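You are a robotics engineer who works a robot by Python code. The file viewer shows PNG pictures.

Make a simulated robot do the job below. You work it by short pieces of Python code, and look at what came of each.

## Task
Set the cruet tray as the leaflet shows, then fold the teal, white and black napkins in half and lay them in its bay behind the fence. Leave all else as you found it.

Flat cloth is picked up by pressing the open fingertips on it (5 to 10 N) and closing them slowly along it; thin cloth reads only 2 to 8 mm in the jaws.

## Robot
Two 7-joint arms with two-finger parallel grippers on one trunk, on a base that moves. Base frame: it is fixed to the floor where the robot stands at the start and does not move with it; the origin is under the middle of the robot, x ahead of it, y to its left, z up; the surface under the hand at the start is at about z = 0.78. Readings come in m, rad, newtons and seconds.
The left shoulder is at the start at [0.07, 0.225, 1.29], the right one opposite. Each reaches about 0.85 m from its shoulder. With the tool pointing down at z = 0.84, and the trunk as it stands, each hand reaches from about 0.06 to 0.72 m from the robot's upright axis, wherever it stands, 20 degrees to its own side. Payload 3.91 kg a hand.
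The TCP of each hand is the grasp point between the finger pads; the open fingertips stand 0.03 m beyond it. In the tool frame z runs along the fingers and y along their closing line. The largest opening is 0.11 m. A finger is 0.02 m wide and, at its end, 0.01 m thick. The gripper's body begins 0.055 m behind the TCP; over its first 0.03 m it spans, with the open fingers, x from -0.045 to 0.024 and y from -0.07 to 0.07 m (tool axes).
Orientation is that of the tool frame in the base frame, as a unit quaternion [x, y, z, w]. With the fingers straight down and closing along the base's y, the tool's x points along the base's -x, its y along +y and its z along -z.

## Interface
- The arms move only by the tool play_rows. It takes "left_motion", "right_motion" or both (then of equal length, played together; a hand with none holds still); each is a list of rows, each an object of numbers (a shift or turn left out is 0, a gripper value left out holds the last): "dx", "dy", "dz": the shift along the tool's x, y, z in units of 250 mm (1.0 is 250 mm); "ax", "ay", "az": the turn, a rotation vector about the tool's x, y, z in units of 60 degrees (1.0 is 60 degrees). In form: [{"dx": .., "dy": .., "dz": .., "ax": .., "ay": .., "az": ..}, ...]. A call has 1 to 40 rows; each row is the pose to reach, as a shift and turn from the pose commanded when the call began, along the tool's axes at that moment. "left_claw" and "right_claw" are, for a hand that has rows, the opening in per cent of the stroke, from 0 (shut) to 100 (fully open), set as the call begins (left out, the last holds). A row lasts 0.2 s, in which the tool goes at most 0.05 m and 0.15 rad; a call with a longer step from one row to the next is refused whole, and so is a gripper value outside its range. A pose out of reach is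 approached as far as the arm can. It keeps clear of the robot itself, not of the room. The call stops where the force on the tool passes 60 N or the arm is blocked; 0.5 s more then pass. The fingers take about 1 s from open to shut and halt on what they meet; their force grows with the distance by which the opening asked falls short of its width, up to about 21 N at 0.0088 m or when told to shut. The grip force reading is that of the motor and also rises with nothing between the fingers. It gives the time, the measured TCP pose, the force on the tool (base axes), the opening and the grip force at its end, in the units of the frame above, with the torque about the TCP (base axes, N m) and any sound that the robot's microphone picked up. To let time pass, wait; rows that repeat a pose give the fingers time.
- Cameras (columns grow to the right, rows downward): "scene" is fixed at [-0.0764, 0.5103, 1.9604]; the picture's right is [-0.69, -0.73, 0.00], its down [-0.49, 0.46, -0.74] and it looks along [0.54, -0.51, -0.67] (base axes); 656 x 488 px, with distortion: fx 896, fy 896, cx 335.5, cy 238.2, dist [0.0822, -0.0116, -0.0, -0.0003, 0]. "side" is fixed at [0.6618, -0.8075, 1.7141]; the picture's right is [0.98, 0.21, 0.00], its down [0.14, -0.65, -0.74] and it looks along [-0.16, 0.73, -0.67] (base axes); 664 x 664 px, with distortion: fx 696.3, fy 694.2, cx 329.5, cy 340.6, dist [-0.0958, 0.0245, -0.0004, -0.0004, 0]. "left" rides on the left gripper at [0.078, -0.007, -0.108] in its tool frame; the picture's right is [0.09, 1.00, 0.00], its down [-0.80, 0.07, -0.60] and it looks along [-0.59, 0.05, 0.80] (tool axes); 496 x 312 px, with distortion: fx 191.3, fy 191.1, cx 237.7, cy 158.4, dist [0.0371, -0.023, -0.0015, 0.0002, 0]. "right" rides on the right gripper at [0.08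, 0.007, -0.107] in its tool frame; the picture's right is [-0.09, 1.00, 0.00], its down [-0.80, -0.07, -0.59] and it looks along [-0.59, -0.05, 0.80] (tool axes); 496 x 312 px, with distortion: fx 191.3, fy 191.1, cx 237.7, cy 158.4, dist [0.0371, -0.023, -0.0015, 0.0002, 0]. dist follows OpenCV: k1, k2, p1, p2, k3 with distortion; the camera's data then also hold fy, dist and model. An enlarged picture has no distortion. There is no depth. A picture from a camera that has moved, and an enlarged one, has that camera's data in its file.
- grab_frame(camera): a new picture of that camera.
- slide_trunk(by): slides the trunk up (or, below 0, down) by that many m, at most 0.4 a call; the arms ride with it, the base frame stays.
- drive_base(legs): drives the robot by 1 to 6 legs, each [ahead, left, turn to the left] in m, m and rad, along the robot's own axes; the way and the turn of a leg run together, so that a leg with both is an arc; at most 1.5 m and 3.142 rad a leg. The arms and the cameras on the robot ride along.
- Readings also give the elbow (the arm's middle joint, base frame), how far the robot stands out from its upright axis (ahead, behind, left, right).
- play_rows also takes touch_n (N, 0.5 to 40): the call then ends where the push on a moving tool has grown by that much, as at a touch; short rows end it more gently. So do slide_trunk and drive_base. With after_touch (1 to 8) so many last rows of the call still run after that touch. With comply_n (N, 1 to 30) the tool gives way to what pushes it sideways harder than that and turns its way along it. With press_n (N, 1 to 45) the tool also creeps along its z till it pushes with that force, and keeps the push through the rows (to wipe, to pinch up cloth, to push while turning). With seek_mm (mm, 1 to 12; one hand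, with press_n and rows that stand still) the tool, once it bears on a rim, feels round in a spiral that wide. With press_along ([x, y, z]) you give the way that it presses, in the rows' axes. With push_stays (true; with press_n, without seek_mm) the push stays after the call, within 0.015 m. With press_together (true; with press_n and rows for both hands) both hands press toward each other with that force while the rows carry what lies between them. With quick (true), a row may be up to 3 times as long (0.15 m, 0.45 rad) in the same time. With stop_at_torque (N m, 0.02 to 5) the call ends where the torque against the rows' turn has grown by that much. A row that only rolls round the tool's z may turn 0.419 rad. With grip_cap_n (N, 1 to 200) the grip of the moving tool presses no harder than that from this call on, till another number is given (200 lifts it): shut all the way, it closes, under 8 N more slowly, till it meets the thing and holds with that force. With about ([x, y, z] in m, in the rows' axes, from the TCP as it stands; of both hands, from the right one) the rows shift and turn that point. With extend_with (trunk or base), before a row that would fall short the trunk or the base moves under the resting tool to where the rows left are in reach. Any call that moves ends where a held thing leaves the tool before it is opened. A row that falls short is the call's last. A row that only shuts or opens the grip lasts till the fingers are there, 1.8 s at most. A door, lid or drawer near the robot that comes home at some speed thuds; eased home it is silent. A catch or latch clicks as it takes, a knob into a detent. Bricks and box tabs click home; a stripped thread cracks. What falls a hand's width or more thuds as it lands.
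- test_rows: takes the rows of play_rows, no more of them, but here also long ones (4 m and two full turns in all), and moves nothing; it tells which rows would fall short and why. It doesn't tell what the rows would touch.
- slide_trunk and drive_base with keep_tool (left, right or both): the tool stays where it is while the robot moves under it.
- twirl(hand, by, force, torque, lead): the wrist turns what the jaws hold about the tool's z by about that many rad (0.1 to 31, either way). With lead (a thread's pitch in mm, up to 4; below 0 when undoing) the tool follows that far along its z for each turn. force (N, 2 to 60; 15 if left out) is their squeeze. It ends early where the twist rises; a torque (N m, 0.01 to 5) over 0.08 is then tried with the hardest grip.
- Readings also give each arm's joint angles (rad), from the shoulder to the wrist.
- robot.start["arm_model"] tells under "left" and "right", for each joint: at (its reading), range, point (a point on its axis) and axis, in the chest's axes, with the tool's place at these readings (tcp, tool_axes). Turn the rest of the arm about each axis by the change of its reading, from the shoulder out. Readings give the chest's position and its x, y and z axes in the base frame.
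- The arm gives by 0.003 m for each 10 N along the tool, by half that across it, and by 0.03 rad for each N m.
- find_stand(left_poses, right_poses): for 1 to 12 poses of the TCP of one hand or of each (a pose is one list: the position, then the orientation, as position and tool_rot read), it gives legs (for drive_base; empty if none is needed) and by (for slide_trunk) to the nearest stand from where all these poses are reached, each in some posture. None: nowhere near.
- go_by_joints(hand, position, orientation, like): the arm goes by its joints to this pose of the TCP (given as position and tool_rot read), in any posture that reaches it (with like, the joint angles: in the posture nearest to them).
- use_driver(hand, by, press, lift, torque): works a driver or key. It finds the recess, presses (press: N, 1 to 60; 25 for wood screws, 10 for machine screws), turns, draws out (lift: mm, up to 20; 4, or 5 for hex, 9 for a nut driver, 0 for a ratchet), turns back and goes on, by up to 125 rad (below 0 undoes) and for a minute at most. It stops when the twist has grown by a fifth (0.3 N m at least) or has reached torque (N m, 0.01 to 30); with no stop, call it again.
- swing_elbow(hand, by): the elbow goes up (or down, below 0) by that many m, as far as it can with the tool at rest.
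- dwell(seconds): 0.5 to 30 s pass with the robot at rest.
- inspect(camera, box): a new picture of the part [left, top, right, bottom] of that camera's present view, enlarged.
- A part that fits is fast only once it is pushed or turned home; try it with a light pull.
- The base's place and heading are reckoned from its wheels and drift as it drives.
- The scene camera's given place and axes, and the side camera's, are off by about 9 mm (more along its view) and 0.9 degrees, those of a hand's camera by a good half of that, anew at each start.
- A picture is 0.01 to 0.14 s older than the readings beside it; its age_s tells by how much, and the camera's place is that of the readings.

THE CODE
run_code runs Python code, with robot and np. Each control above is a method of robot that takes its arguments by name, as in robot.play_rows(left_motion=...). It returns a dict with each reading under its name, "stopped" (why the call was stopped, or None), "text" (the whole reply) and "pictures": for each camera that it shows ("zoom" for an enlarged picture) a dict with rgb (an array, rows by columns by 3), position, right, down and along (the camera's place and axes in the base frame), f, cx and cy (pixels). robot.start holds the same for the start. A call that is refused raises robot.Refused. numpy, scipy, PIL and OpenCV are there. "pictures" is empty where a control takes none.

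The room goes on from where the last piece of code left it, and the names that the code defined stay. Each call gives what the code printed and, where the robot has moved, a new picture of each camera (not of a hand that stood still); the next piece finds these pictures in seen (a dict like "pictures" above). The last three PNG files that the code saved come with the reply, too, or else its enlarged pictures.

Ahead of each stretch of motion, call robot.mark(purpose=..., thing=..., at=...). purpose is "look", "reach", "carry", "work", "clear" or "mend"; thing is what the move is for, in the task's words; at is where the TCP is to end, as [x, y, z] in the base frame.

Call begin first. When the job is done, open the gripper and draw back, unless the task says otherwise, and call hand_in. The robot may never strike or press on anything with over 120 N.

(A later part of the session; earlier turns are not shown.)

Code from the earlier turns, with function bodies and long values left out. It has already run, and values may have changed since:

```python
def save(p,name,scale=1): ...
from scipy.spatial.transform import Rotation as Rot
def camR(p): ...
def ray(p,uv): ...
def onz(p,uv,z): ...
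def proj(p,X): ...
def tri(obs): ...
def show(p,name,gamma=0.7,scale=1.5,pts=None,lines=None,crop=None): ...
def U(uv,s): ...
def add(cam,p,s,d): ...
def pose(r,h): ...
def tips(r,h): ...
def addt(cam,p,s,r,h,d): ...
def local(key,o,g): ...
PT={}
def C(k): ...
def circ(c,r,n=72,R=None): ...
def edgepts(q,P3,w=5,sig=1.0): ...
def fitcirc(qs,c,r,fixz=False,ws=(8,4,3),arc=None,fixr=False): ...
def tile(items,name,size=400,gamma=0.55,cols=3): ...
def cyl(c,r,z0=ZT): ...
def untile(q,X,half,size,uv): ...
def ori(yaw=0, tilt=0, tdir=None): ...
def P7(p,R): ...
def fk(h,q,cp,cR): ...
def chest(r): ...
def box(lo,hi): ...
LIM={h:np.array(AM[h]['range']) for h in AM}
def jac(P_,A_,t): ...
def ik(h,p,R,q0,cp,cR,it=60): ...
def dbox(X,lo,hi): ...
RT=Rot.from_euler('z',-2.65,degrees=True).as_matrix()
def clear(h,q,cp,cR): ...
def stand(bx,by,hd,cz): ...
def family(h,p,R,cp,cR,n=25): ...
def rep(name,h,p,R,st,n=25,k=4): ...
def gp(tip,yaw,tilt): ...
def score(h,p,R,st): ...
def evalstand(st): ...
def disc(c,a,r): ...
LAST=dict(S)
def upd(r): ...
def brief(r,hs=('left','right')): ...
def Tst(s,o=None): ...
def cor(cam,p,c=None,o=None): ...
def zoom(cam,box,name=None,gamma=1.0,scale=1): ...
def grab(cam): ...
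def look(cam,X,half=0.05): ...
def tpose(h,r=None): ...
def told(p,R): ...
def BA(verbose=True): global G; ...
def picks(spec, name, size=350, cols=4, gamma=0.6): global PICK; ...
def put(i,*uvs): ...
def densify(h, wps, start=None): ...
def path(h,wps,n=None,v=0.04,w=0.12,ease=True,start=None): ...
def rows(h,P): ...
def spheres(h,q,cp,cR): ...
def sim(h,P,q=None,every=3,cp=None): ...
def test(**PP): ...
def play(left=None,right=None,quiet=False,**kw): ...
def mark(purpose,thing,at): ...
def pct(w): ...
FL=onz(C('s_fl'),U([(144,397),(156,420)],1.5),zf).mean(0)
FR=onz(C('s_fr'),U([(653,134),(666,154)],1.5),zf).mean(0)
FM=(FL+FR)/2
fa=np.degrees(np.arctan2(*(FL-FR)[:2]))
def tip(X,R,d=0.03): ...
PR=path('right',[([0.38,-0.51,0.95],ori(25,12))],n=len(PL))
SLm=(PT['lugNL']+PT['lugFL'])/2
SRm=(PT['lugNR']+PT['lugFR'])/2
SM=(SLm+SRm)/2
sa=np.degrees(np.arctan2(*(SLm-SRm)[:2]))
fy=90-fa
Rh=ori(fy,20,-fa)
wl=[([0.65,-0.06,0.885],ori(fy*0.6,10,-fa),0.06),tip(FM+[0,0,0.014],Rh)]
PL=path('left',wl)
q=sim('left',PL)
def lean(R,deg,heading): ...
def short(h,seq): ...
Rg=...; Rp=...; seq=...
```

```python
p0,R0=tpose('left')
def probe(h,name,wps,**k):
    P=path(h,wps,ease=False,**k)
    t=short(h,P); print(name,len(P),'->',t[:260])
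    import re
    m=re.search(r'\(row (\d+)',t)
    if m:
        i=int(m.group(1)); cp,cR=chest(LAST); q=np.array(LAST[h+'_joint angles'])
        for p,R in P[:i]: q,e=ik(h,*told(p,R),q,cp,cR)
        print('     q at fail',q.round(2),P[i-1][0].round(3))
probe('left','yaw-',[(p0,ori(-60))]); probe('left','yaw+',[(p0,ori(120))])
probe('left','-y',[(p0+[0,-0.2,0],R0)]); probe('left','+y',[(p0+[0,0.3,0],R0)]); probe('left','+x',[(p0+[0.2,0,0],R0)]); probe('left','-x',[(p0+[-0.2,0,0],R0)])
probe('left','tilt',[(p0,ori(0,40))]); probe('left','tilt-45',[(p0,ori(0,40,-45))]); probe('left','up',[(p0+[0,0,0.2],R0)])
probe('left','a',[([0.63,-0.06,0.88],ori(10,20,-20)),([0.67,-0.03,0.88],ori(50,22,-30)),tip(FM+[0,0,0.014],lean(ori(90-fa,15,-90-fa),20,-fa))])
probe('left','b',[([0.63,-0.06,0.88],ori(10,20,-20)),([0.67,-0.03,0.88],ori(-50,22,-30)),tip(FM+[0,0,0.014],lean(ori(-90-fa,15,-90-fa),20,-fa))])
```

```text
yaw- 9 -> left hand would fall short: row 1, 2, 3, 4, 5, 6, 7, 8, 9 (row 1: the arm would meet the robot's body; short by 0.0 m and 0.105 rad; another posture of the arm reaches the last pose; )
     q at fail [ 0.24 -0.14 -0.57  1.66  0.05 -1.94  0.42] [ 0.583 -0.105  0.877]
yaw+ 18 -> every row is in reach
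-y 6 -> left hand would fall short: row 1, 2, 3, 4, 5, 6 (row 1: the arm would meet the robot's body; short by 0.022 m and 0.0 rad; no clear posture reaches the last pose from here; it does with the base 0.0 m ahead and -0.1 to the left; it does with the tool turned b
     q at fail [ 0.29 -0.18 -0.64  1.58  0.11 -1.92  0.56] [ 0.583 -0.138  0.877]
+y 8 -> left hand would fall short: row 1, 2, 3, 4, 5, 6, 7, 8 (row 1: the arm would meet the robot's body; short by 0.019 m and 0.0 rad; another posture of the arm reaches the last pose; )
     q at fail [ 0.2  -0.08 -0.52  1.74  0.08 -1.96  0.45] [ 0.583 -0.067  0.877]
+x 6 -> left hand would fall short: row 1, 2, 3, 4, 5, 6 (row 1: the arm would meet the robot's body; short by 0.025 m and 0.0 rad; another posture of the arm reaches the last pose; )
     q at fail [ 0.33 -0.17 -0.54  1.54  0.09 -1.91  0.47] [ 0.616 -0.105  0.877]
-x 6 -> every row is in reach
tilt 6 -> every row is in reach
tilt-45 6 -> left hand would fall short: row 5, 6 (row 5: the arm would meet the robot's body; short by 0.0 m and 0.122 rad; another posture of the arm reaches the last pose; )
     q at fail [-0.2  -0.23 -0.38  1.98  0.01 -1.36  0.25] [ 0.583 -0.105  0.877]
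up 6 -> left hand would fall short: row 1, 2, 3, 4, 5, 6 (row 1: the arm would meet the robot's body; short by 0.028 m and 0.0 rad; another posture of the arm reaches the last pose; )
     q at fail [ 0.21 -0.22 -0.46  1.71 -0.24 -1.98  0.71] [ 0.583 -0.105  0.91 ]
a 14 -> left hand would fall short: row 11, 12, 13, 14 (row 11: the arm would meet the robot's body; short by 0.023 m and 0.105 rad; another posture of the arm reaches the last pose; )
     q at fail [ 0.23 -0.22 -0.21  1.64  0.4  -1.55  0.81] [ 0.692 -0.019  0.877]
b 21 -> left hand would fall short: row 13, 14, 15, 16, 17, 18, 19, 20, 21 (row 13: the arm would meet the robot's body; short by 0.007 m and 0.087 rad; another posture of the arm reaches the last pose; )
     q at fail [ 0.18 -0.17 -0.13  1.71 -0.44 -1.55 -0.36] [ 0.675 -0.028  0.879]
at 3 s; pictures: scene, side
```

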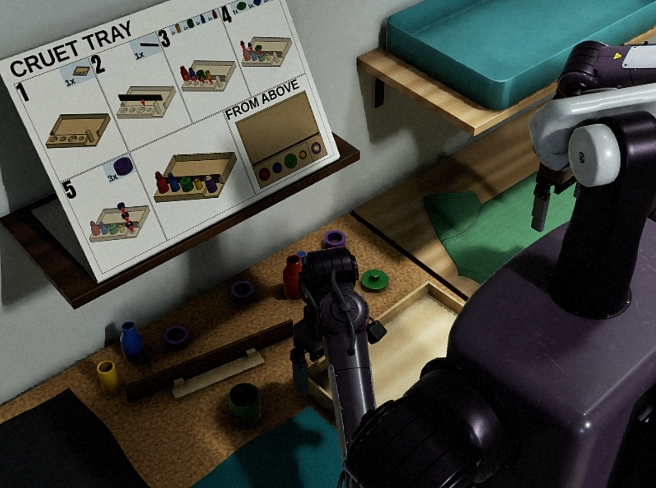

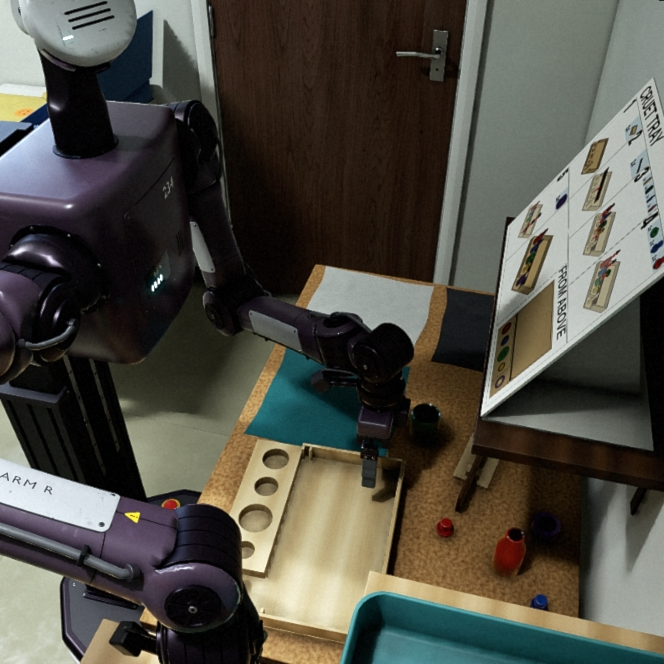

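```python
def clear(h,q,cp,cR):
    Sx=spheres(h,q,cp,cR); X=Sx[:,:3]; r=Sx[:,3]; T=X@RT
    P_,A_,t,TR=fk(h,q,cp,cR)
    ua=np.array([P_[1]+(P_[3]-P_[1])*s for s in np.linspace(0.3,1,8)])
    lo,hi=[-0.09,-0.125,-0.155],[0.12,0.125,0.06]
    d=X[9]-P_[4]; ax=abs(d@A_[4]); rad=np.sqrt(max(d@d-ax*ax,0)); dc=np.hypot(max(ax-0.042,0),max(rad-0.037,0))-0.022
    m=np.minimum(q-LIM[h][:,0],LIM[h][:,1]-q)
    return dict(sh1=(dbox(T,[0.724,-0.255,1.10],[1,0.245,1.118])-r).min(),sh2=(dbox(T,[0.648,-1.2,1.10],[1,-0.436,1.19])-r).min(),
      tab=(dbox(T,[0.329,-1.3,0.7],[1,0.49,0.778])-r).min(),cru=(dbox(X,[0.4,-0.38,0.7],[0.445,-0.095,0.892])-r)[:9].min(),
      chest=(dbox((X-cp)@cR,lo,hi)-0.02-r)[3:].min(),ua=(dbox((ua-cp)@cR,lo,hi)-0.075).min(),cam=dc,jl=m.min())
cp,cR=chest(LAST)
for q in ([0.239,-0.12,-0.592,1.679,0.096,-1.943,0.51],[0.24,-0.14,-0.57,1.66,0.05,-1.94,0.42],[0.29,-0.18,-0.64,1.58,0.11,-1.92,0.56],[-0.2,-0.23,-0.38,1.98,0.01,-1.36,0.25],[0.23,-0.22,-0.21,1.64,0.4,-1.55,0.81],[0.18,-0.17,-0.13,1.71,-0.44,-1.55,-0.36]):
    c=clear('left',np.array(q),cp,cR); print(round(c['ua'],3),round(c['cam'],3))
def manifold(h,p,R,q0,cp,cR,step=0.12,n=40):
    q0,e=ik(h,*told(p,R),q0,cp,cR,it=100)
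    if e>1e-3: return []
    res=[q0]
    for sg in(1,-1):
        q=q0.copy(); prev=None; L=[]
        for i in range(n):
            P_,A_,t,TR=fk(h,q,cp,cR); nv=np.linalg.svd(jac(P_,A_,t))[2][-1]
            if prev is None: nv=nv*sg*np.sign(nv[0])
            elif nv@prev<0: nv=-nv
            prev=nv; q2,e=ik(h,*told(p,R),q+step*nv,cp,cR)
            if e>1e-3 or np.linalg.norm(q2-q)<0.5*step: break
            q=q2; L.append(q)
        res=res+L if sg==1 else L[::-1]+res
    return res
def showman(name,h,p,R,q0,every=3):
    cp,cR=chest(LAST); M=manifold(h,np.array(p,float),R,q0,cp,cR); print(name,len(M))
    for q in M[::every]:
        c=clear(h,q,cp,cR); print('  ',fk(h,q,cp,cR)[0][3].round(2),q.round(2),' '.join(f'{k}={v:.3f}' for k,v in c.items() if v<0.05 or k=='jl'))
    return M
q0=LAST['left_joint angles']
showman('now','left',*tpose('left'),q0)
showman('fence pick+','left',*tip(FM+[0,0,0.002],ori(90-fa,0)),[0.75,-0.14,-0.05,0.9,0,-1.68,1.5])
showman('fence place+','left',*tip([0.47,-0.2375,0.85],ori(90,0)),[0.3,-0.2,-1,1.6,0,-1.9,2.5])
showman('fence place-15','left',*tip([0.47,-0.2375,0.85],ori(-90,15)),[0.3,-0.2,-1,1.6,0,-1.9,-0.5])
showman('h1','left',*tip([0.423,-0.293,0.85],ori(-50,30)),[0.3,-0.1,-1.3,1.8,0,-1.5,0.6])
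```

```text
0.001 -0.012
-0.002 -0.017
-0.011 -0.01
-0.015 0.026
-0.013 0.021
-0.002 0.012
now 15
   [0.28 0.04 0.97] [ 0.19 -0.31 -0.31  1.62 -0.63 -1.98  0.96] ua=-0.030 cam=0.012 jl=0.030
   [0.28 0.06 0.96] [ 0.2  -0.24 -0.41  1.65 -0.38 -1.95  0.81] ua=-0.019 cam=0.003 jl=0.055
   [0.29 0.08 0.96] [ 0.22 -0.17 -0.52  1.66 -0.09 -1.94  0.63] ua=-0.007 cam=-0.006 jl=0.067
   [0.3  0.09 0.96] [ 0.27 -0.11 -0.63  1.66  0.19 -1.94  0.45] ua=0.003 cam=-0.015 jl=0.065
   [0.32 0.11 0.96] [ 0.32 -0.06 -0.73  1.64  0.47 -1.96  0.27] ua=0.011 cam=-0.022 jl=0.047
fence pick+ 41
   [0.49 0.12 1.13] [ 1.14 -0.01 -0.59  0.4  -1.39 -1.04  2.97] sh1=-0.038 ua=0.028 jl=0.030
   [0.48 0.12 1.11] [ 1.06 -0.03 -0.37  0.47 -1.35 -1.26  2.87] sh1=-0.023 ua=0.027 jl=0.116
   [0.46 0.11 1.09] [ 0.96 -0.06 -0.17  0.57 -1.26 -1.46  2.73] sh1=-0.008 ua=0.024 jl=0.207
   [0.45 0.1  1.06] [ 0.87 -0.1  -0.06  0.71 -1.09 -1.6   2.53] sh1=0.002 ua=0.020 jl=0.298
   [0.43 0.1  1.05] [ 0.79 -0.13 -0.03  0.83 -0.87 -1.66  2.3 ] sh1=0.008 ua=0.017 jl=0.271
   [0.42 0.09 1.03] [ 0.73 -0.14 -0.06  0.92 -0.62 -1.68  2.08] sh1=0.008 ua=0.015 jl=0.257
   [0.41 0.09 1.03] [ 0.7  -0.15 -0.11  0.98 -0.35 -1.69  1.85] sh1=0.008 ua=0.014 jl=0.251
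   [0.41 0.09 1.02] [ 0.68 -0.15 -0.17  1.   -0.08 -1.7   1.62] sh1=0.008 ua=0.012 jl=0.249
   [0.41 0.08 1.02] [ 0.68 -0.16 -0.23  0.99  0.2  -1.7   1.4 ] sh1=0.008 ua=0.011 cam=0.046 jl=0.243
   [0.41 0.08 1.03] [ 0.71 -0.17 -0.28  0.96  0.47 -1.69  1.17] sh1=0.008 ua=0.010 cam=0.034 jl=0.232
   [0.42 0.07 1.04] [ 0.75 -0.19 -0.31  0.88  0.73 -1.68  0.95] sh1=0.008 ua=0.009 cam=0.021 jl=0.208
   [0.43 0.06 1.05] [ 0.8  -0.23 -0.29  0.78  0.97 -1.64  0.72] sh1=0.008 ua=0.006 cam=0.012 jl=0.167
   [0.44 0.05 1.07] [ 0.88 -0.29 -0.21  0.65  1.17 -1.55  0.5 ] sh1=0.001 ua=0.002 cam=0.012 jl=0.109
   [0.45 0.03 1.09] [ 0.96 -0.35 -0.03  0.53  1.3  -1.39  0.33] sh1=-0.013 ua=-0.001 cam=0.023 jl=0.047
fence place+ 15
   [0.25 0.01 0.97] [ 0.09 -0.37 -0.74  1.59 -0.58 -1.97  2.9 ] chest=0.045 ua=-0.044 jl=0.030
   [0.26 0.03 0.96] [ 0.12 -0.31 -0.82  1.61 -0.34 -1.94  2.75] chest=0.050 ua=-0.035 jl=0.063
   [0.27 0.04 0.96] [ 0.17 -0.26 -0.92  1.62 -0.05 -1.93  2.56] ua=-0.027 jl=0.073
   [0.29 0.05 0.96] [ 0.24 -0.23 -1.02  1.62  0.24 -1.94  2.38] ua=-0.021 jl=0.068
   [0.3  0.06 0.97] [ 0.31 -0.2  -1.12  1.59  0.52 -1.96  2.2 ] ua=-0.019 jl=0.048
fence place-15 24
   [0.2  0.02 0.96] [-0.09 -0.37 -0.58  1.75 -0.7  -1.79 -0.33] chest=0.044 ua=-0.043 cam=-0.009 jl=0.028
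   [0.2  0.03 0.96] [-0.07 -0.31 -0.67  1.78 -0.42 -1.77 -0.52] chest=0.046 ua=-0.032 cam=-0.005 jl=0.092
   [0.21 0.05 0.95] [-0.04 -0.26 -0.75  1.79 -0.13 -1.76 -0.7 ] chest=0.046 ua=-0.023 cam=0.004 jl=0.145
   [0.22 0.06 0.95] [ 0.   -0.22 -0.84  1.79  0.16 -1.76 -0.89] chest=0.046 ua=-0.017 cam=0.014 jl=0.183
   [0.24 0.06 0.95] [ 0.06 -0.19 -0.92  1.77  0.45 -1.77 -1.08] chest=0.048 ua=-0.013 cam=0.025 jl=0.210
   [0.25 0.07 0.95] [ 0.12 -0.18 -1.    1.74  0.74 -1.79 -1.27] ua=-0.011 cam=0.035 jl=0.214
   [0.28 0.07 0.96] [ 0.21 -0.17 -1.08  1.7   1.02 -1.83 -1.45] ua=-0.011 cam=0.043 jl=0.174
   [0.3  0.07 0.96] [ 0.31 -0.16 -1.17  1.65  1.29 -1.9  -1.61] ua=-0.011 cam=0.048 jl=0.104
h1 54
   [0.14 0.02 0.97] [-0.29 -0.35 -1.17  1.77  1.26 -1.06 -1.19] chest=-0.042 ua=-0.045 jl=0.048
   [0.18 0.05 0.95] [-0.11 -0.24 -1.28  1.76  1.27 -1.2  -0.97] chest=-0.029 ua=-0.024 cam=0.047 jl=0.160
   [0.22 0.07 0.95] [ 0.03 -0.15 -1.36  1.78  1.16 -1.31 -0.71] chest=-0.015 ua=-0.007 cam=0.031 jl=0.253
   [0.25 0.09 0.94] [ 0.12 -0.08 -1.4   1.82  0.97 -1.37 -0.44] chest=-0.004 ua=0.005 cam=0.024 jl=0.326
   [0.26 0.11 0.95] [ 0.16 -0.02 -1.4   1.85  0.73 -1.4  -0.19] chest=0.005 ua=0.015 cam=0.023 jl=0.382
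   [0.27 0.12 0.95] [ 0.19  0.02 -1.38  1.87  0.48 -1.41  0.06] chest=0.013 ua=0.021 cam=0.022 jl=0.422
   [0.28 0.13 0.95] [ 0.22  0.05 -1.35  1.88  0.22 -1.42  0.3 ] chest=0.022 ua=0.025 cam=0.021 jl=0.448
   [0.28 0.13 0.95] [ 0.24  0.06 -1.31  1.89 -0.05 -1.42  0.54] chest=0.031 ua=0.027 cam=0.021 jl=0.458
   [0.29 0.13 0.95] [ 0.26  0.05 -1.27  1.88 -0.32 -1.42  0.78] chest=0.036 ua=0.026 cam=0.027 jl=0.455
   [0.3  0.13 0.96] [ 0.3   0.04 -1.24  1.86 -0.58 -1.41  1.02] chest=0.036 ua=0.024 cam=0.039 jl=0.440
   [0.32 0.12 0.96] [ 0.35  0.01 -1.23  1.83 -0.82 -1.39  1.27] chest=0.036 ua=0.020 jl=0.416
   [0.34 0.11 0.97] [ 0.43 -0.01 -1.25  1.8  -1.05 -1.35  1.54] chest=0.036 ua=0.017 jl=0.389
   [0.37 0.11 0.99] [ 0.56 -0.03 -1.32  1.77 -1.21 -1.28  1.8 ] chest=0.036 ua=0.017 jl=0.252
   [0.41 0.1  1.02] [ 0.74 -0.05 -1.44  1.76 -1.27 -1.15  2.04] chest=0.036 ua=0.018 jl=0.191
   [0.45 0.09 1.07] [ 0.95 -0.08 -1.6   1.77 -1.25 -1.    2.24] chest=0.036 ua=0.017 jl=0.219
   [0.48 0.08 1.12] [ 1.16 -0.13 -1.75  1.78 -1.17 -0.86  2.41] chest=0.036 ua=0.014 jl=0.271
   [0.49 0.06 1.18] [ 1.37 -0.21 -1.89  1.8  -1.06 -0.71  2.58] chest=0.036 ua=0.010 jl=0.194
   [0.49 0.03 1.24] [ 1.59 -0.31 -2.01  1.82 -0.93 -0.58  2.74] chest=0.031 ua=0.002 jl=0.093
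at 3 s; pictures: none, as the robot has not moved
```

```python
fd=(FL-FR)/np.linalg.norm(FL-FR); sd=(SLm-SRm)/np.linalg.norm(SLm-SRm)
def margin(c): return min(c['sh1'],c['sh2'],c['tab'],c['chest'],c['ua']+0.005,c['cam']+0.012,c['jl']*0.15)
def bestq(h,p,R,seeds,cp=None):
    cp0,cR=chest(LAST); cp=cp0 if cp is None else cp; best=(-1,None,None)
    for q0 in seeds:
        for q in manifold(h,np.array(p,float),R,q0,cp,cR,step=0.2,n=25):
            c=clear(h,q,cp,cR); m=margin(c)
            if m>best[0]: best=(m,q,c)
    return best
def fmt(b): return 'none' if b[1] is None else f"{b[0]:.3f} {b[1].round(2)} "+' '.join(f'{k}={v:.3f}' for k,v in b[2].items() if v<0.03)
for sg in (-1,1):
  for off in (0,0.04):
    for tl in (10,18,25):
        a=bestq('left',*tip(FM+fd*off+[0,0,0.002],ori(sg*90-fa,tl,-90-fa)),[[0.75,-0.14,-0.05,0.9,0,-1.68,1.5*sg]])
        b=bestq('left',*tip(SM+sd*off+[0,0,0.032],ori(sg*90-sa,tl,-90-sa)),[[0.3,-0.2,-1,1.6,0,-1.9,1+1.5*sg]])
        print('L',sg,off,tl,'|',fmt(a),'|',fmt(b))
qr=LAST['right_joint angles']
for off in (0,-0.04):
    for tl in (0,10,20,30):
        a=bestq('right',*tip(FM+fd*off+[0,0,0.002],ori(90-fa,tl)),[[0.88,-0.37,-0.27,0.73,-0.14,-1.66,-0.72],[1.3,0,-1.5,0.7,-1,-0.3,0.8]])
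        b=bestq('right',*tip(SM+sd*off+[0,0,0.032],ori(90-sa,tl)),[qr,[1.46,0.94,-1.74,2.28,-1.41,-0.22,1.33],[0.1,0.2,-0.8,2,0,-1.8,-0.7]])
        print('R',off,tl,'|',fmt(a),'|',fmt(b))
```

```text
L -1 0 10 | 0.011 [ 0.86 -0.12  0.16  0.69 -1.08 -1.6  -0.75] sh1=0.011 ua=0.020 cam=0.015 | -0.004 [ 0.39 -0.16 -1.24  1.6   1.24 -1.97 -1.48] ua=-0.009
L -1 0 18 | 0.019 [ 0.85 -0.15  0.34  0.7  -0.97 -1.64 -0.95] sh1=0.019 ua=0.018 cam=0.023 | -0.007 [ 0.28 -0.17 -1.14  1.66  1.38 -1.88 -1.72] ua=-0.012
L -1 0 25 | 0.029 [ 0.93 -0.09  0.44  0.52 -1.08 -1.57 -0.91] sh1=0.029 ua=0.024 cam=0.025 | -0.017 [ 0.12 -0.23 -0.99  1.71  1.44 -1.77 -1.96] ua=-0.022
L -1 0.04 10 | 0.011 [ 0.86 -0.08  0.21  0.71 -0.97 -1.63 -0.92] sh1=0.011 ua=0.023 cam=0.022 | 0.014 [ 0.2  -0.06 -1.05  1.81  0.77 -1.9  -1.23] ua=0.009 cam=0.029
L -1 0.04 18 | 0.019 [ 0.9  -0.07  0.37  0.62 -0.98 -1.62 -1.  ] sh1=0.019 ua=0.025 cam=0.027 | 0.014 [ 0.2  -0.06 -1.07  1.82  1.23 -1.88 -1.65] ua=0.009
L -1 0.04 25 | 0.029 [ 0.91 -0.08  0.51  0.59 -0.86 -1.65 -1.18] sh1=0.029 ua=0.025 | 0.005 [ 0.09 -0.12 -0.95  1.84  1.37 -1.82 -1.92] ua=-0.000
L 1 0 10 | 0.011 [ 0.84 -0.13  0.17  0.72 -1.03 -1.62  2.33] sh1=0.011 ua=0.019 | -0.004 [ 0.41 -0.16 -1.25  1.6   1.26 -1.98  1.65] ua=-0.009
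L 1 0 18 | 0.019 [ 0.87 -0.13  0.33  0.65 -1.04 -1.62  2.26] sh1=0.019 ua=0.020 | -0.006 [ 0.31 -0.16 -1.16  1.65  1.43 -1.9   1.39] ua=-0.011
L 1 0 25 | 0.029 [ 0.95 -0.07  0.4   0.47 -1.12 -1.53  2.28] sh1=0.029 ua=0.027 | -0.017 [ 0.11 -0.24 -0.98  1.72  1.41 -1.76  1.2 ] ua=-0.022
L 1 0.04 10 | 0.011 [ 0.88 -0.07  0.2   0.67 -1.04 -1.6   2.28] sh1=0.011 ua=0.025 | 0.014 [ 0.22 -0.06 -1.07  1.81  0.83 -1.91  1.88] ua=0.009
L 1 0.04 18 | 0.019 [ 0.88 -0.09  0.38  0.65 -0.93 -1.64  2.09] sh1=0.019 ua=0.024 | 0.015 [ 0.23 -0.05 -1.09  1.81  1.29 -1.9   1.47] ua=0.010
L 1 0.04 25 | 0.029 [ 0.93 -0.06  0.5   0.54 -0.92 -1.62  2.02] sh1=0.029 ua=0.027 | 0.006 [ 0.11 -0.11 -0.97  1.83  1.42 -1.84  1.19] ua=0.001 cam=0.029
R 0 0 | none | 0.045 [ 1.75  0.69 -2.15  2.21 -1.11 -0.16  1.44] 
R 0 10 | -0.002 [ 0.95 -0.34 -0.22  0.5  -0.59 -1.34 -0.33] sh1=0.000 ua=-0.007 cam=0.026 | 0.043 [ 1.49  0.98 -1.88  2.23 -1.13 -0.2   1.18] 
R 0 20 | 0.006 [ 0.92 -0.24 -0.26  0.56 -0.93 -1.13 -0.05] sh1=0.006 ua=0.002 | 0.045 [ 0.92  1.15 -1.29  2.21 -1.16 -0.19  0.91] 
R 0 30 | 0.015 [ 0.88 -0.14 -0.37  0.65 -1.07 -0.85  0.1 ] sh1=0.015 ua=0.010 | 0.051 [ 0.47  1.21 -0.85  2.18 -1.1  -0.07  0.7 ] 
R -0.04 0 | -0.001 [ 0.91 -0.33 -0.27  0.59 -0.47 -1.53 -0.43] sh1=0.001 ua=-0.006 cam=0.013 | 0.041 [ 1.76  0.85 -2.18  2.24 -1.13 -0.18  1.3 ] 
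R -0.04 10 | 0.004 [ 0.86 -0.26 -0.19  0.67 -0.87 -1.41 -0.13] sh1=0.004 ua=-0.000 cam=0.023 | 0.042 [ 1.37  1.14 -1.75  2.23 -1.18 -0.2   1.02] 
R -0.04 20 | 0.011 [ 0.83 -0.17 -0.2   0.73 -1.1  -1.2   0.05] sh1=0.011 ua=0.007 | 0.046 [ 0.8   1.27 -1.16  2.2  -1.16 -0.13  0.79] 
R -0.04 30 | 0.018 [ 0.77 -0.1  -0.22  0.81 -1.17 -0.97  0.09] sh1=0.024 ua=0.013 | 0.054 [ 0.3   1.3  -0.68  2.15 -1.09  0.01  0.6 ]
at 3 s; pictures: none, as the robot has not moved
```

```python
def simq(h,P,q,cp=None):
    cp0,cR=chest(LAST); cp=cp0 if cp is None else cp; m={}; Q=[]
    for i,(p,R) in enumerate(P):
        q,e=ik(h,*told(p,R),q,cp,cR); c=clear(h,q,cp,cR); c['err']=0.05-10*e; Q.append(q)
        for k in c:
            if k not in m or c[k]<m[k][0]: m[k]=(round(float(c[k]),3),i)
    return m,Q
def scan(h,wps,seeds,every=2,top=4):
    cp,cR=chest(LAST); st=(np.array(wps[0][0],float),wps[0][1]); P=path(h,wps[1:],start=st,ease=False); out=[]
    for s in seeds:
        for q in manifold(h,*st,s,cp,cR,step=0.2,n=25)[::every]:
            m,Q=simq(h,[st]+P,q); mm={k:v[0] for k,v in m.items()}
            out.append((min(margin(mm),mm['err']),q,m,Q))
    out.sort(key=lambda o:-o[0])
    for o in out[:top]: print(round(o[0],3),o[1].round(2),{k:v for k,v in o[2].items() if v[0]<0.04 or k=='jl'},'end',o[3][-1].round(2),len(P))
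    return out
for tl in (25,30,35):
  for off in (0,-0.02):
    Rg=ori(90-fa,tl); Rp=ori(90-sa,tl); Fg=FM+fd*off
    w=[tip(Fg+[-0.12,-0.05,0.06],lean(Rg,15,-fa)),tip(Fg+[0,0,0.018],lean(Rg,10,-fa)),tip(Fg+[0,0,-0.013],Rg),tip(Fg+[0,0,0.004],Rg),tip(Fg+[-0.06,0,0.045],lean(Rg,15,-fa)),tip(SM+sd*off+[0,0,0.045],Rp),tip(SM+sd*off+[0,0,-0.003],Rp)]
    print(tl,off); o=scan('right',w,[[0.5,0,-0.5,1.3,-0.9,-1.0,0.2]],top=2)
```

```text
25 0
-0.038 [ 0.06 -0.26 -0.35  1.84 -0.09 -1.53 -0.96] {'sh1': (0.018, 6), 'cru': (0.028, 17), 'chest': (0.027, 15), 'ua': (-0.043, 10), 'cam': (0.015, 9), 'jl': (0.03, 17), 'err': (-0.028, 16)} end [-0.32 -0.37  0.11  2.17  0.35 -1.91 -2.13] 17
-0.038 [ 0.07 -0.28 -0.28  1.83 -0.4  -1.53 -0.72] {'sh1': (0.018, 6), 'cru': (0.028, 17), 'chest': (0.027, 15), 'ua': (-0.043, 10), 'cam': (0.015, 9), 'jl': (0.03, 17), 'err': (-0.028, 16)} end [-0.32 -0.37  0.11  2.17  0.35 -1.91 -2.13] 17
25 -0.02
-0.093 [ 0.21 -0.26 -0.54  1.74  1.39 -1.58 -2.2 ] {'sh1': (0.019, 6), 'cru': (0.029, 17), 'chest': (0.03, 15), 'ua': (-0.047, 1), 'cam': (0.017, 9), 'jl': (0.03, 16), 'err': (-0.093, 16)} end [-0.29 -0.37  0.18  2.17  0.35 -1.94 -2.19] 17
-0.093 [ 0.15 -0.25 -0.52  1.8   1.09 -1.57 -1.95] {'sh1': (0.019, 6), 'cru': (0.029, 17), 'chest': (0.03, 15), 'ua': (-0.047, 1), 'cam': (0.017, 9), 'jl': (0.03, 16), 'err': (-0.093, 16)} end [-0.29 -0.37  0.18  2.17  0.35 -1.94 -2.19] 17
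30 0
0.004 [ 0.37  0.03 -0.35  1.7  -1.44 -1.13  0.51] {'sh1': (0.012, 6), 'cru': (0.023, 17), 'ua': (0.009, 5), 'cam': (0.038, 0), 'jl': (0.03, 0)} end [ 0.09  0.97 -0.44  2.07 -1.28 -0.23  0.52] 17
-0.001 [ 2.02  0.16 -2.51  1.86 -0.2  -0.16  1.78] {'sh1': (-0.001, 5), 'cru': (0.023, 17), 'ua': (0.018, 5), 'jl': (0.03, 10)} end [ 1.8   1.07 -2.53  2.14 -0.44  0.06  0.86] 17
30 -0.02
0.004 [ 0.41  0.18 -0.44  1.76 -1.44 -1.    0.63] {'sh1': (0.004, 6), 'cru': (0.023, 17), 'ua': (0.015, 5), 'jl': (0.03, 0)} end [ 0.04  1.01 -0.38  2.05 -1.29 -0.19  0.48] 17
-0.002 [ 1.95  0.31 -2.42  1.9  -0.3  -0.19  1.65] {'sh1': (-0.002, 5), 'cru': (0.023, 17), 'ua': (0.026, 5), 'jl': (0.031, 16)} end [ 1.81  1.15 -2.53  2.13 -0.49  0.09  0.79] 17
35 0
0.004 [ 0.26 -0.05 -0.21  1.73 -1.37 -1.13  0.28] {'sh1': (0.035, 6), 'cru': (0.016, 17), 'ua': (0.008, 6), 'cam': (0.038, 0), 'jl': (0.03, 13)} end [-0.04  0.89 -0.27  2.02 -1.33 -0.19  0.41] 17
0.004 [ 0.36  0.15 -0.41  1.74 -1.3  -0.96  0.46] {'sh1': (0.018, 6), 'cru': (0.016, 17), 'ua': (0.013, 5), 'jl': (0.03, 14)} end [-0.04  0.89 -0.27  2.02 -1.33 -0.19  0.41] 17
35 -0.02
0.004 [ 0.25  0.   -0.2   1.77 -1.44 -1.08  0.35] {'sh1': (0.034, 6), 'cru': (0.016, 17), 'ua': (0.011, 5), 'jl': (0.03, 0)} end [-0.08  0.92 -0.22  2.01 -1.34 -0.15  0.37] 17
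0.004 [ 0.33  0.17 -0.36  1.78 -1.35 -0.94  0.48] {'sh1': (0.02, 6), 'cru': (0.016, 17), 'ua': (0.016, 5), 'jl': (0.03, 14)} end [-0.08  0.92 -0.21  2.01 -1.34 -0.15  0.37] 17
at 3 s; pictures: none, as the robot has not moved
```

```python
def simq(h,P,q,st=None):
    cp,cR=chest(LAST) if st is None else st; m={}; Q=[]
    for i,(p,R) in enumerate(P):
        q,e=ik(h,*told(p,R),q,cp,cR); c=clear(h,q,cp,cR); c['err']=0.05-10*e; Q.append(q)
        for k in c:
            if k not in m or c[k]<m[k][0]: m[k]=(round(float(c[k]),3),i)
    return m,Q
def fm(m): return {k:v for k,v in m.items() if v[0]<0.03 or k=='jl'}
for hd in (0,-10,-15):
  cp,cR=chest(LAST); Rz=Rot.from_euler('z',hd,degrees=True); st=(cp,Rz.as_matrix()@cR); p0,R0=tpose('left'); s0=(cp+Rz.apply(p0-cp),Rz*R0)
  for tl in (10,18):
    for off in (0,0.03,0.05):
        Rg=ori(90-fa,tl,-90-fa); Rp=ori(90-sa,tl,-90-sa); Fg=FM+fd*off
        w=[(s0[0]+[0,0.06,0.01],ori(40,12,-20),0.04),tip(Fg+[-0.04,0.01,0.025],lean(Rg,12,-fa)),tip(Fg+[0,0,0.016],lean(Rg,8,-fa)),tip(Fg+[0,0,-0.014],Rg),tip(Fg+[0,0,0.003],Rg),tip(Fg+[-0.07,0.02,0.045],lean(Rg,10,-fa)),tip([0.52,-0.02,0.875],ori(82,tl,-90)),tip(SM+sd*off+[0,0,0.045],Rp),tip(SM+sd*off+[0,0,-0.003],Rp)]
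        P=path('left',w,start=s0,ease=False); m,Q=simq('left',P,np.array(LAST['left_joint angles']),st); print(hd,tl,off,len(P),fm(m),Q[-1].round(2))
        if hd==0: print('    ',short('left',P)[:200])
```

```text
0 10 0 28 {'sh1': (-0.001, 14), 'ua': (-0.018, 26), 'cam': (-0.009, 0), 'jl': (0.03, 18), 'err': (-0.012, 20)} [ 0.04 -0.2  -0.86  1.68  0.09 -1.73  2.37]
     left hand would fall short: row 11, 26, 27, 28 (row 11: the arm would meet the robot's body; short by 0.014 m and 0.052 rad; the last pose is in reach with the trunk moved by -0.05 m; )
0 10 0.03 27 {'sh1': (-0.007, 14), 'ua': (-0.008, 25), 'cam': (-0.009, 0), 'jl': (0.03, 18), 'err': (-0.011, 20)} [-0.01 -0.15 -0.82  1.77  0.08 -1.74  2.32]
     every row is in reach
0 10 0.05 27 {'sh1': (-0.006, 14), 'ua': (-0.002, 25), 'cam': (-0.009, 0), 'jl': (0.03, 18), 'err': (-0.001, 20)} [-0.04 -0.12 -0.78  1.82  0.07 -1.75  2.29]
     every row is in reach
0 18 0 28 {'sh1': (-0.002, 15), 'ua': (-0.018, 26), 'cam': (-0.009, 0), 'jl': (0.03, 18)} [-0.08 -0.22 -0.79  1.75  0.21 -1.63  2.14]
     left hand would fall short: row 10, 13, 14, 27, 28 (row 10: the arm would meet the robot's body; short by 0.023 m and 0.105 rad; another posture of the arm reaches the last pose; )
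0 18 0.03 28 {'sh1': (-0.004, 15), 'ua': (-0.014, 20), 'cam': (-0.009, 0), 'jl': (0.03, 19)} [-0.12 -0.18 -0.75  1.83  0.26 -1.65  2.05]
     left hand would fall short: row 10, 28 (row 10: the arm would meet the robot's body; short by 0.019 m and 0.07 rad; another posture of the arm reaches the last pose; )
0 18 0.05 28 {'sh1': (-0.003, 15), 'ua': (-0.024, 21), 'cam': (-0.009, 0), 'jl': (0.031, 21)} [-0.18 -0.17 -0.66  1.89  0.07 -1.66  2.13]
     left hand would fall short: row 10 (row 10: the arm would meet the robot's body; short by 0.017 m and 0.07 rad; another posture of the arm reaches the last pose; )
-10 10 0 29 {'sh1': (-0.004, 16), 'ua': (-0.002, 27), 'cam': (-0.009, 0), 'jl': (0.03, 19), 'err': (0.006, 21)} [-0.02 -0.12 -0.75  1.81  0.05 -1.74  2.45]
-10 10 0.03 29 {'sh1': (-0.009, 16), 'ua': (0.001, 21), 'cam': (-0.009, 0), 'jl': (0.03, 19), 'err': (0.01, 22)} [-0.08 -0.07 -0.69  1.9   0.04 -1.75  2.4 ]
-10 10 0.05 29 {'sh1': (-0.005, 16), 'ua': (-0.001, 21), 'cam': (-0.009, 0), 'jl': (0.03, 19), 'err': (0.006, 22)} [-0.12 -0.05 -0.66  1.95  0.03 -1.76  2.37]
-10 18 0 30 {'sh1': (0.002, 17), 'chest': (0.028, 24), 'ua': (-0.018, 22), 'cam': (-0.009, 0), 'jl': (0.03, 19)} [-0.14 -0.15 -0.67  1.88  0.16 -1.63  2.23]
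-10 18 0.03 29 {'sh1': (-0.002, 16), 'chest': (0.025, 24), 'ua': (-0.028, 22), 'cam': (-0.009, 0), 'jl': (0.03, 18)} [-0.22 -0.14 -0.57  1.96  0.02 -1.64  2.26]
-10 18 0.05 29 {'sh1': (-0.002, 17), 'chest': (0.024, 24), 'ua': (-0.029, 22), 'cam': (-0.009, 0), 'jl': (0.03, 18), 'err': (0.024, 21)} [-0.27 -0.14 -0.53  2.01  0.01 -1.65  2.21]
-15 10 0 30 {'sh1': (-0.005, 17), 'ua': (-0.002, 21), 'cam': (-0.008, 0), 'jl': (0.03, 20), 'err': (0.022, 22)} [-0.06 -0.08 -0.68  1.88  0.02 -1.74  2.49]
-15 10 0.03 31 {'sh1': (-0.009, 18), 'ua': (-0.002, 22), 'cam': (-0.008, 0), 'jl': (0.03, 21), 'err': (0.024, 23)} [-0.13 -0.04 -0.63  1.96  0.01 -1.75  2.44]
-15 10 0.05 31 {'sh1': (-0.008, 18), 'ua': (-0.003, 23), 'cam': (-0.008, 0), 'jl': (0.03, 21), 'err': (0.02, 24)} [-0.18 -0.02 -0.58  2.01  0.   -1.75  2.4 ]
-15 18 0 30 {'sh1': (-0.003, 17), 'chest': (0.022, 24), 'ua': (-0.035, 22), 'cam': (-0.008, 0), 'jl': (0.03, 19)} [-0.2  -0.14 -0.56  1.95 -0.01 -1.62  2.37]
-15 18 0.03 31 {'sh1': (-0.004, 18), 'chest': (0.021, 25), 'ua': (-0.034, 24), 'cam': (-0.008, 0), 'jl': (0.03, 19), 'err': (0.022, 22)} [-0.27 -0.13 -0.5   2.02 -0.02 -1.63  2.3 ]
-15 18 0.05 31 {'sh1': (-0.001, 18), 'chest': (0.021, 26), 'ua': (-0.034, 24), 'cam': (-0.008, 0), 'jl': (0.03, 24), 'err': (0.003, 22)} [-0.32 -0.13 -0.45  2.07 -0.03 -1.64  2.25]
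at 3 s; pictures: scene, side
```

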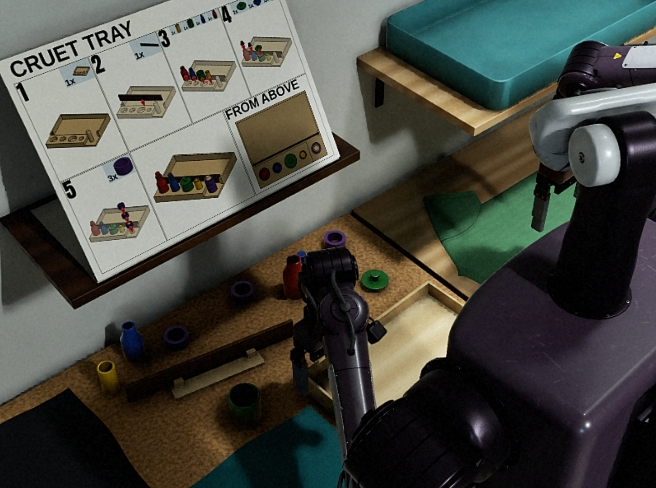

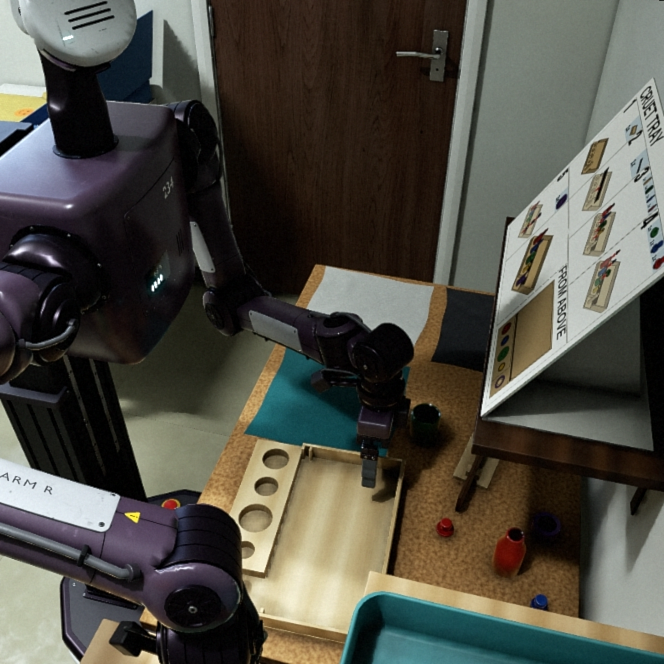

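```python
_clear1=clear
def rimpts(c,a,r,hl,n=16):
    u=np.cross(a,[0.3,0.2,1]);u/=np.linalg.norm(u);v=np.cross(a,u);t=np.linspace(0,2*np.pi,n,endpoint=False)[:,None]
    ring=r*(np.cos(t)*u+np.sin(t)*v); return np.vstack([c+s*hl*a+ring for s in(-1,0,1)])
def clear(h,q,cp,cR):
    c=_clear1(h,q,cp,cR); P_,A_,t,TR=fk(h,q,cp,cR)
    X=np.vstack([rimpts(P_[5],A_[5],0.033,0.04),rimpts(P_[4],A_[4],0.038,0.042),P_[4]+0.054*A_[4],P_[4]-0.054*A_[4],P_[5]+0.05*A_[5],P_[5]-0.05*A_[5]])
    Sx=spheres(h,q,cp,cR)[[0,1,2,3,4,5,8,9]]; X=np.vstack([X,Sx[:,:3]]); r=np.r_[np.zeros(len(X)-len(Sx)),Sx[:,3]]; T=X@RT
    c['sh1']=(dbox(T,[0.724,-0.255,1.10],[1,0.245,1.118])-r).min(); c['sh2']=(dbox(T,[0.648,-1.2,1.10],[1,-0.436,1.19])-r).min()
    return c
p0,R0=tpose('left')
for tl,off in ((10,0.03),(14,0.03),(14,0.04)):
    Rg=ori(90-fa,tl,-90-fa); Rp=ori(90-sa,tl,-90-sa); Fg=FM+fd*off
    w1=[(p0+[0.02,0.07,0.008],ori(40,12,-20),0.05),(*tip(Fg+[-0.04,0.01,0.022],lean(Rg,12,-fa)),0.03),tip(Fg+[0,0,0.014],lean(Rg,8,-fa))]
    w2=[tip(Fg+[0,0,-0.015],Rg)]
    w3=[(*tip(Fg+[0,0,0.002],Rg),0,0.4),(*tip(Fg+[-0.035,0.009,0.010],lean(Rg,10,-fa)),0.02),(*tip(Fg+[-0.068,0.018,0.048],lean(Rg,12,-fa)),0.02),(*tip([0.54,-0.04,0.875],ori(82,tl,-90)),0.06),tip(SM+sd*off+[0,0,0.04],Rp)]
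    P1=path('left',w1); P2=path('left',w2,start=P1[-1],v=0.015); P3=path('left',w3,start=P2[-1])
    q=np.array(LAST['left_joint angles'])
    for P in(P1,P2,P3):
        m,Q=simq('left',P,q); q=Q[-1]; print(tl,off,len(P),fm(m),q.round(2))
    print('    ',short('left',P1+P2+P3[::2]+[tip(SM+sd*off+[0,0,-0.005],Rp)])[:200])
```

```text
10 0.03 14 {'sh1': (0.002, 12), 'ua': (0.002, 11), 'cam': (-0.011, 0), 'jl': (0.077, 0)} [ 0.62 -0.2  -0.01  1.14  0.47 -1.66  0.96]
10 0.03 4 {'sh1': (0.009, 0), 'ua': (0.008, 0), 'cam': (0.023, 0), 'jl': (0.208, 0)} [ 0.74 -0.19  0.    0.87  0.44 -1.65  1.  ]
10 0.03 15 {'sh1': (0.01, 3), 'ua': (-0.002, 14), 'cam': (0.015, 4), 'jl': (0.03, 7)} [ 0.09 -0.13 -0.92  1.84  0.33 -1.87  2.19]
     every row is in reach
14 0.03 14 {'sh1': (0.003, 12), 'ua': (-0.003, 11), 'cam': (-0.011, 0), 'jl': (0.077, 0)} [ 0.64 -0.22  0.07  1.11  0.46 -1.67  0.91]
14 0.03 4 {'sh1': (0.011, 0), 'ua': (0.006, 0), 'cam': (0.02, 0), 'jl': (0.185, 0)} [ 0.76 -0.2   0.09  0.85  0.44 -1.65  0.96]
14 0.03 15 {'sh1': (0.007, 3), 'ua': (-0.0, 3), 'cam': (0.011, 4), 'jl': (0.03, 7)} [ 0.08 -0.11 -0.94  1.86  0.56 -1.84  1.99]
     left hand would fall short: row 11 (row 11: the arm would meet the robot's body; short by 0.018 m and 0.087 rad; another posture of the arm reaches the last pose; )
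14 0.04 14 {'sh1': (0.003, 12), 'ua': (-0.002, 10), 'cam': (-0.011, 0), 'jl': (0.077, 0)} [ 0.65 -0.21  0.09  1.1   0.46 -1.67  0.89]
14 0.04 4 {'sh1': (0.011, 0), 'ua': (0.008, 0), 'cam': (0.019, 0), 'jl': (0.196, 0)} [ 0.77 -0.19  0.1   0.83  0.44 -1.65  0.94]
14 0.04 15 {'sh1': (0.005, 3), 'ua': (0.002, 3), 'cam': (0.01, 4), 'jl': (0.03, 7)} [ 0.07 -0.09 -0.92  1.89  0.55 -1.84  1.98]
     left hand would fall short: row 11 (row 11: the arm would meet the robot's body; short by 0.016 m and 0.07 rad; another posture of the arm reaches the last pose; )
at 3 s; pictures: scene, side
```

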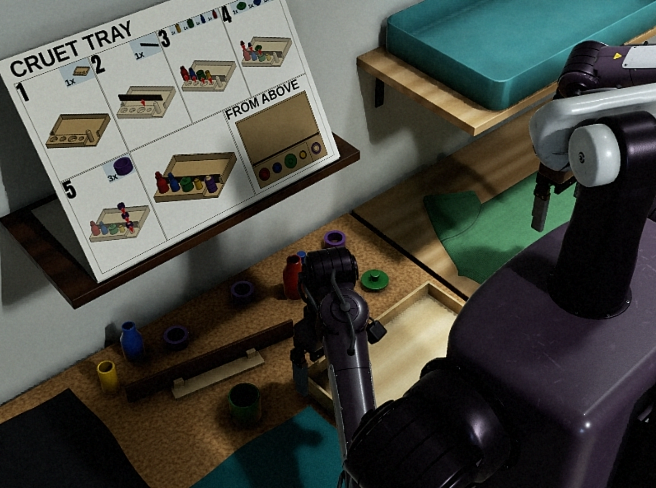

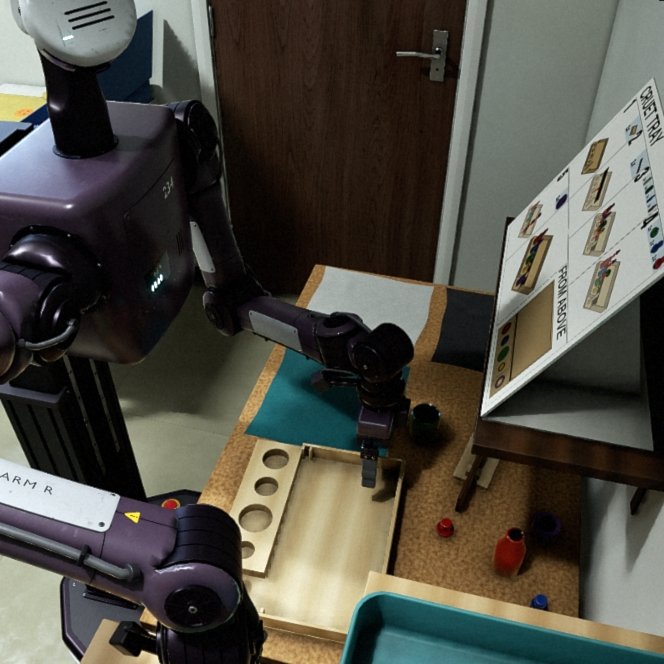

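```python
tl,off=10,0.03
Rg=ori(90-fa,tl,-90-fa); Rp=ori(90-sa,tl,-90-sa); Fg=FM+fd*off
for l1,l2,y1,z1,z2 in ((15,12,0.03,0.02,0.011),(18,14,0.04,0.02,0.011),(20,16,0.04,0.02,0.011),(15,14,0.05,0.018,0.011)):
    w1=[(p0+[0.02,0.08,0.006],ori(35,12,-10),0.05),(*tip(Fg+[-0.04,y1,z1],lean(Rg,l1,-fa)),0.03),tip(Fg+[0,0,z2],lean(Rg,l2,-fa))]
    P1=path('left',w1); P2=path('left',[tip(Fg+[0,0,-0.015],Rg)],start=P1[-1],v=0.015)
    m,Q=simq('left',P1+P2,np.array(LAST['left_joint angles'])); print(l1,l2,len(P1),fm(m),short('left',P1+P2)[:150])
```

```text
15 12 15 {'sh1': (0.007, 13), 'ua': (-0.001, 12), 'cam': (-0.011, 0), 'jl': (0.077, 0)} left hand would fall short: row 13, 15 (row 13: the arm would meet the robot's body; short by 0.024 m and 0.105 rad; another posture of the arm reache
18 14 15 {'sh1': (0.01, 14), 'ua': (-0.005, 12), 'cam': (-0.011, 0), 'jl': (0.078, 0)} left hand would fall short: row 12, 14, 15, 16 (row 12: the arm would meet the robot's body; short by 0.015 m and 0.07 rad; another posture of the arm
20 16 15 {'sh1': (0.011, 14), 'ua': (-0.01, 12), 'cam': (-0.011, 0), 'jl': (0.078, 0)} left hand would fall short: row 12, 13, 14, 15, 16 (row 12: the arm would meet the robot's body; short by 0.022 m and 0.105 rad; another posture of th
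15 14 15 {'sh1': (0.009, 13), 'ua': (-0.0, 14), 'cam': (-0.011, 0), 'jl': (0.078, 0)} left hand would fall short: row 13, 14, 15, 16 (row 13: the arm would meet the robot's body; short by 0.026 m and 0.087 rad; another posture of the ar
at 3 s; pictures: scene, side
```

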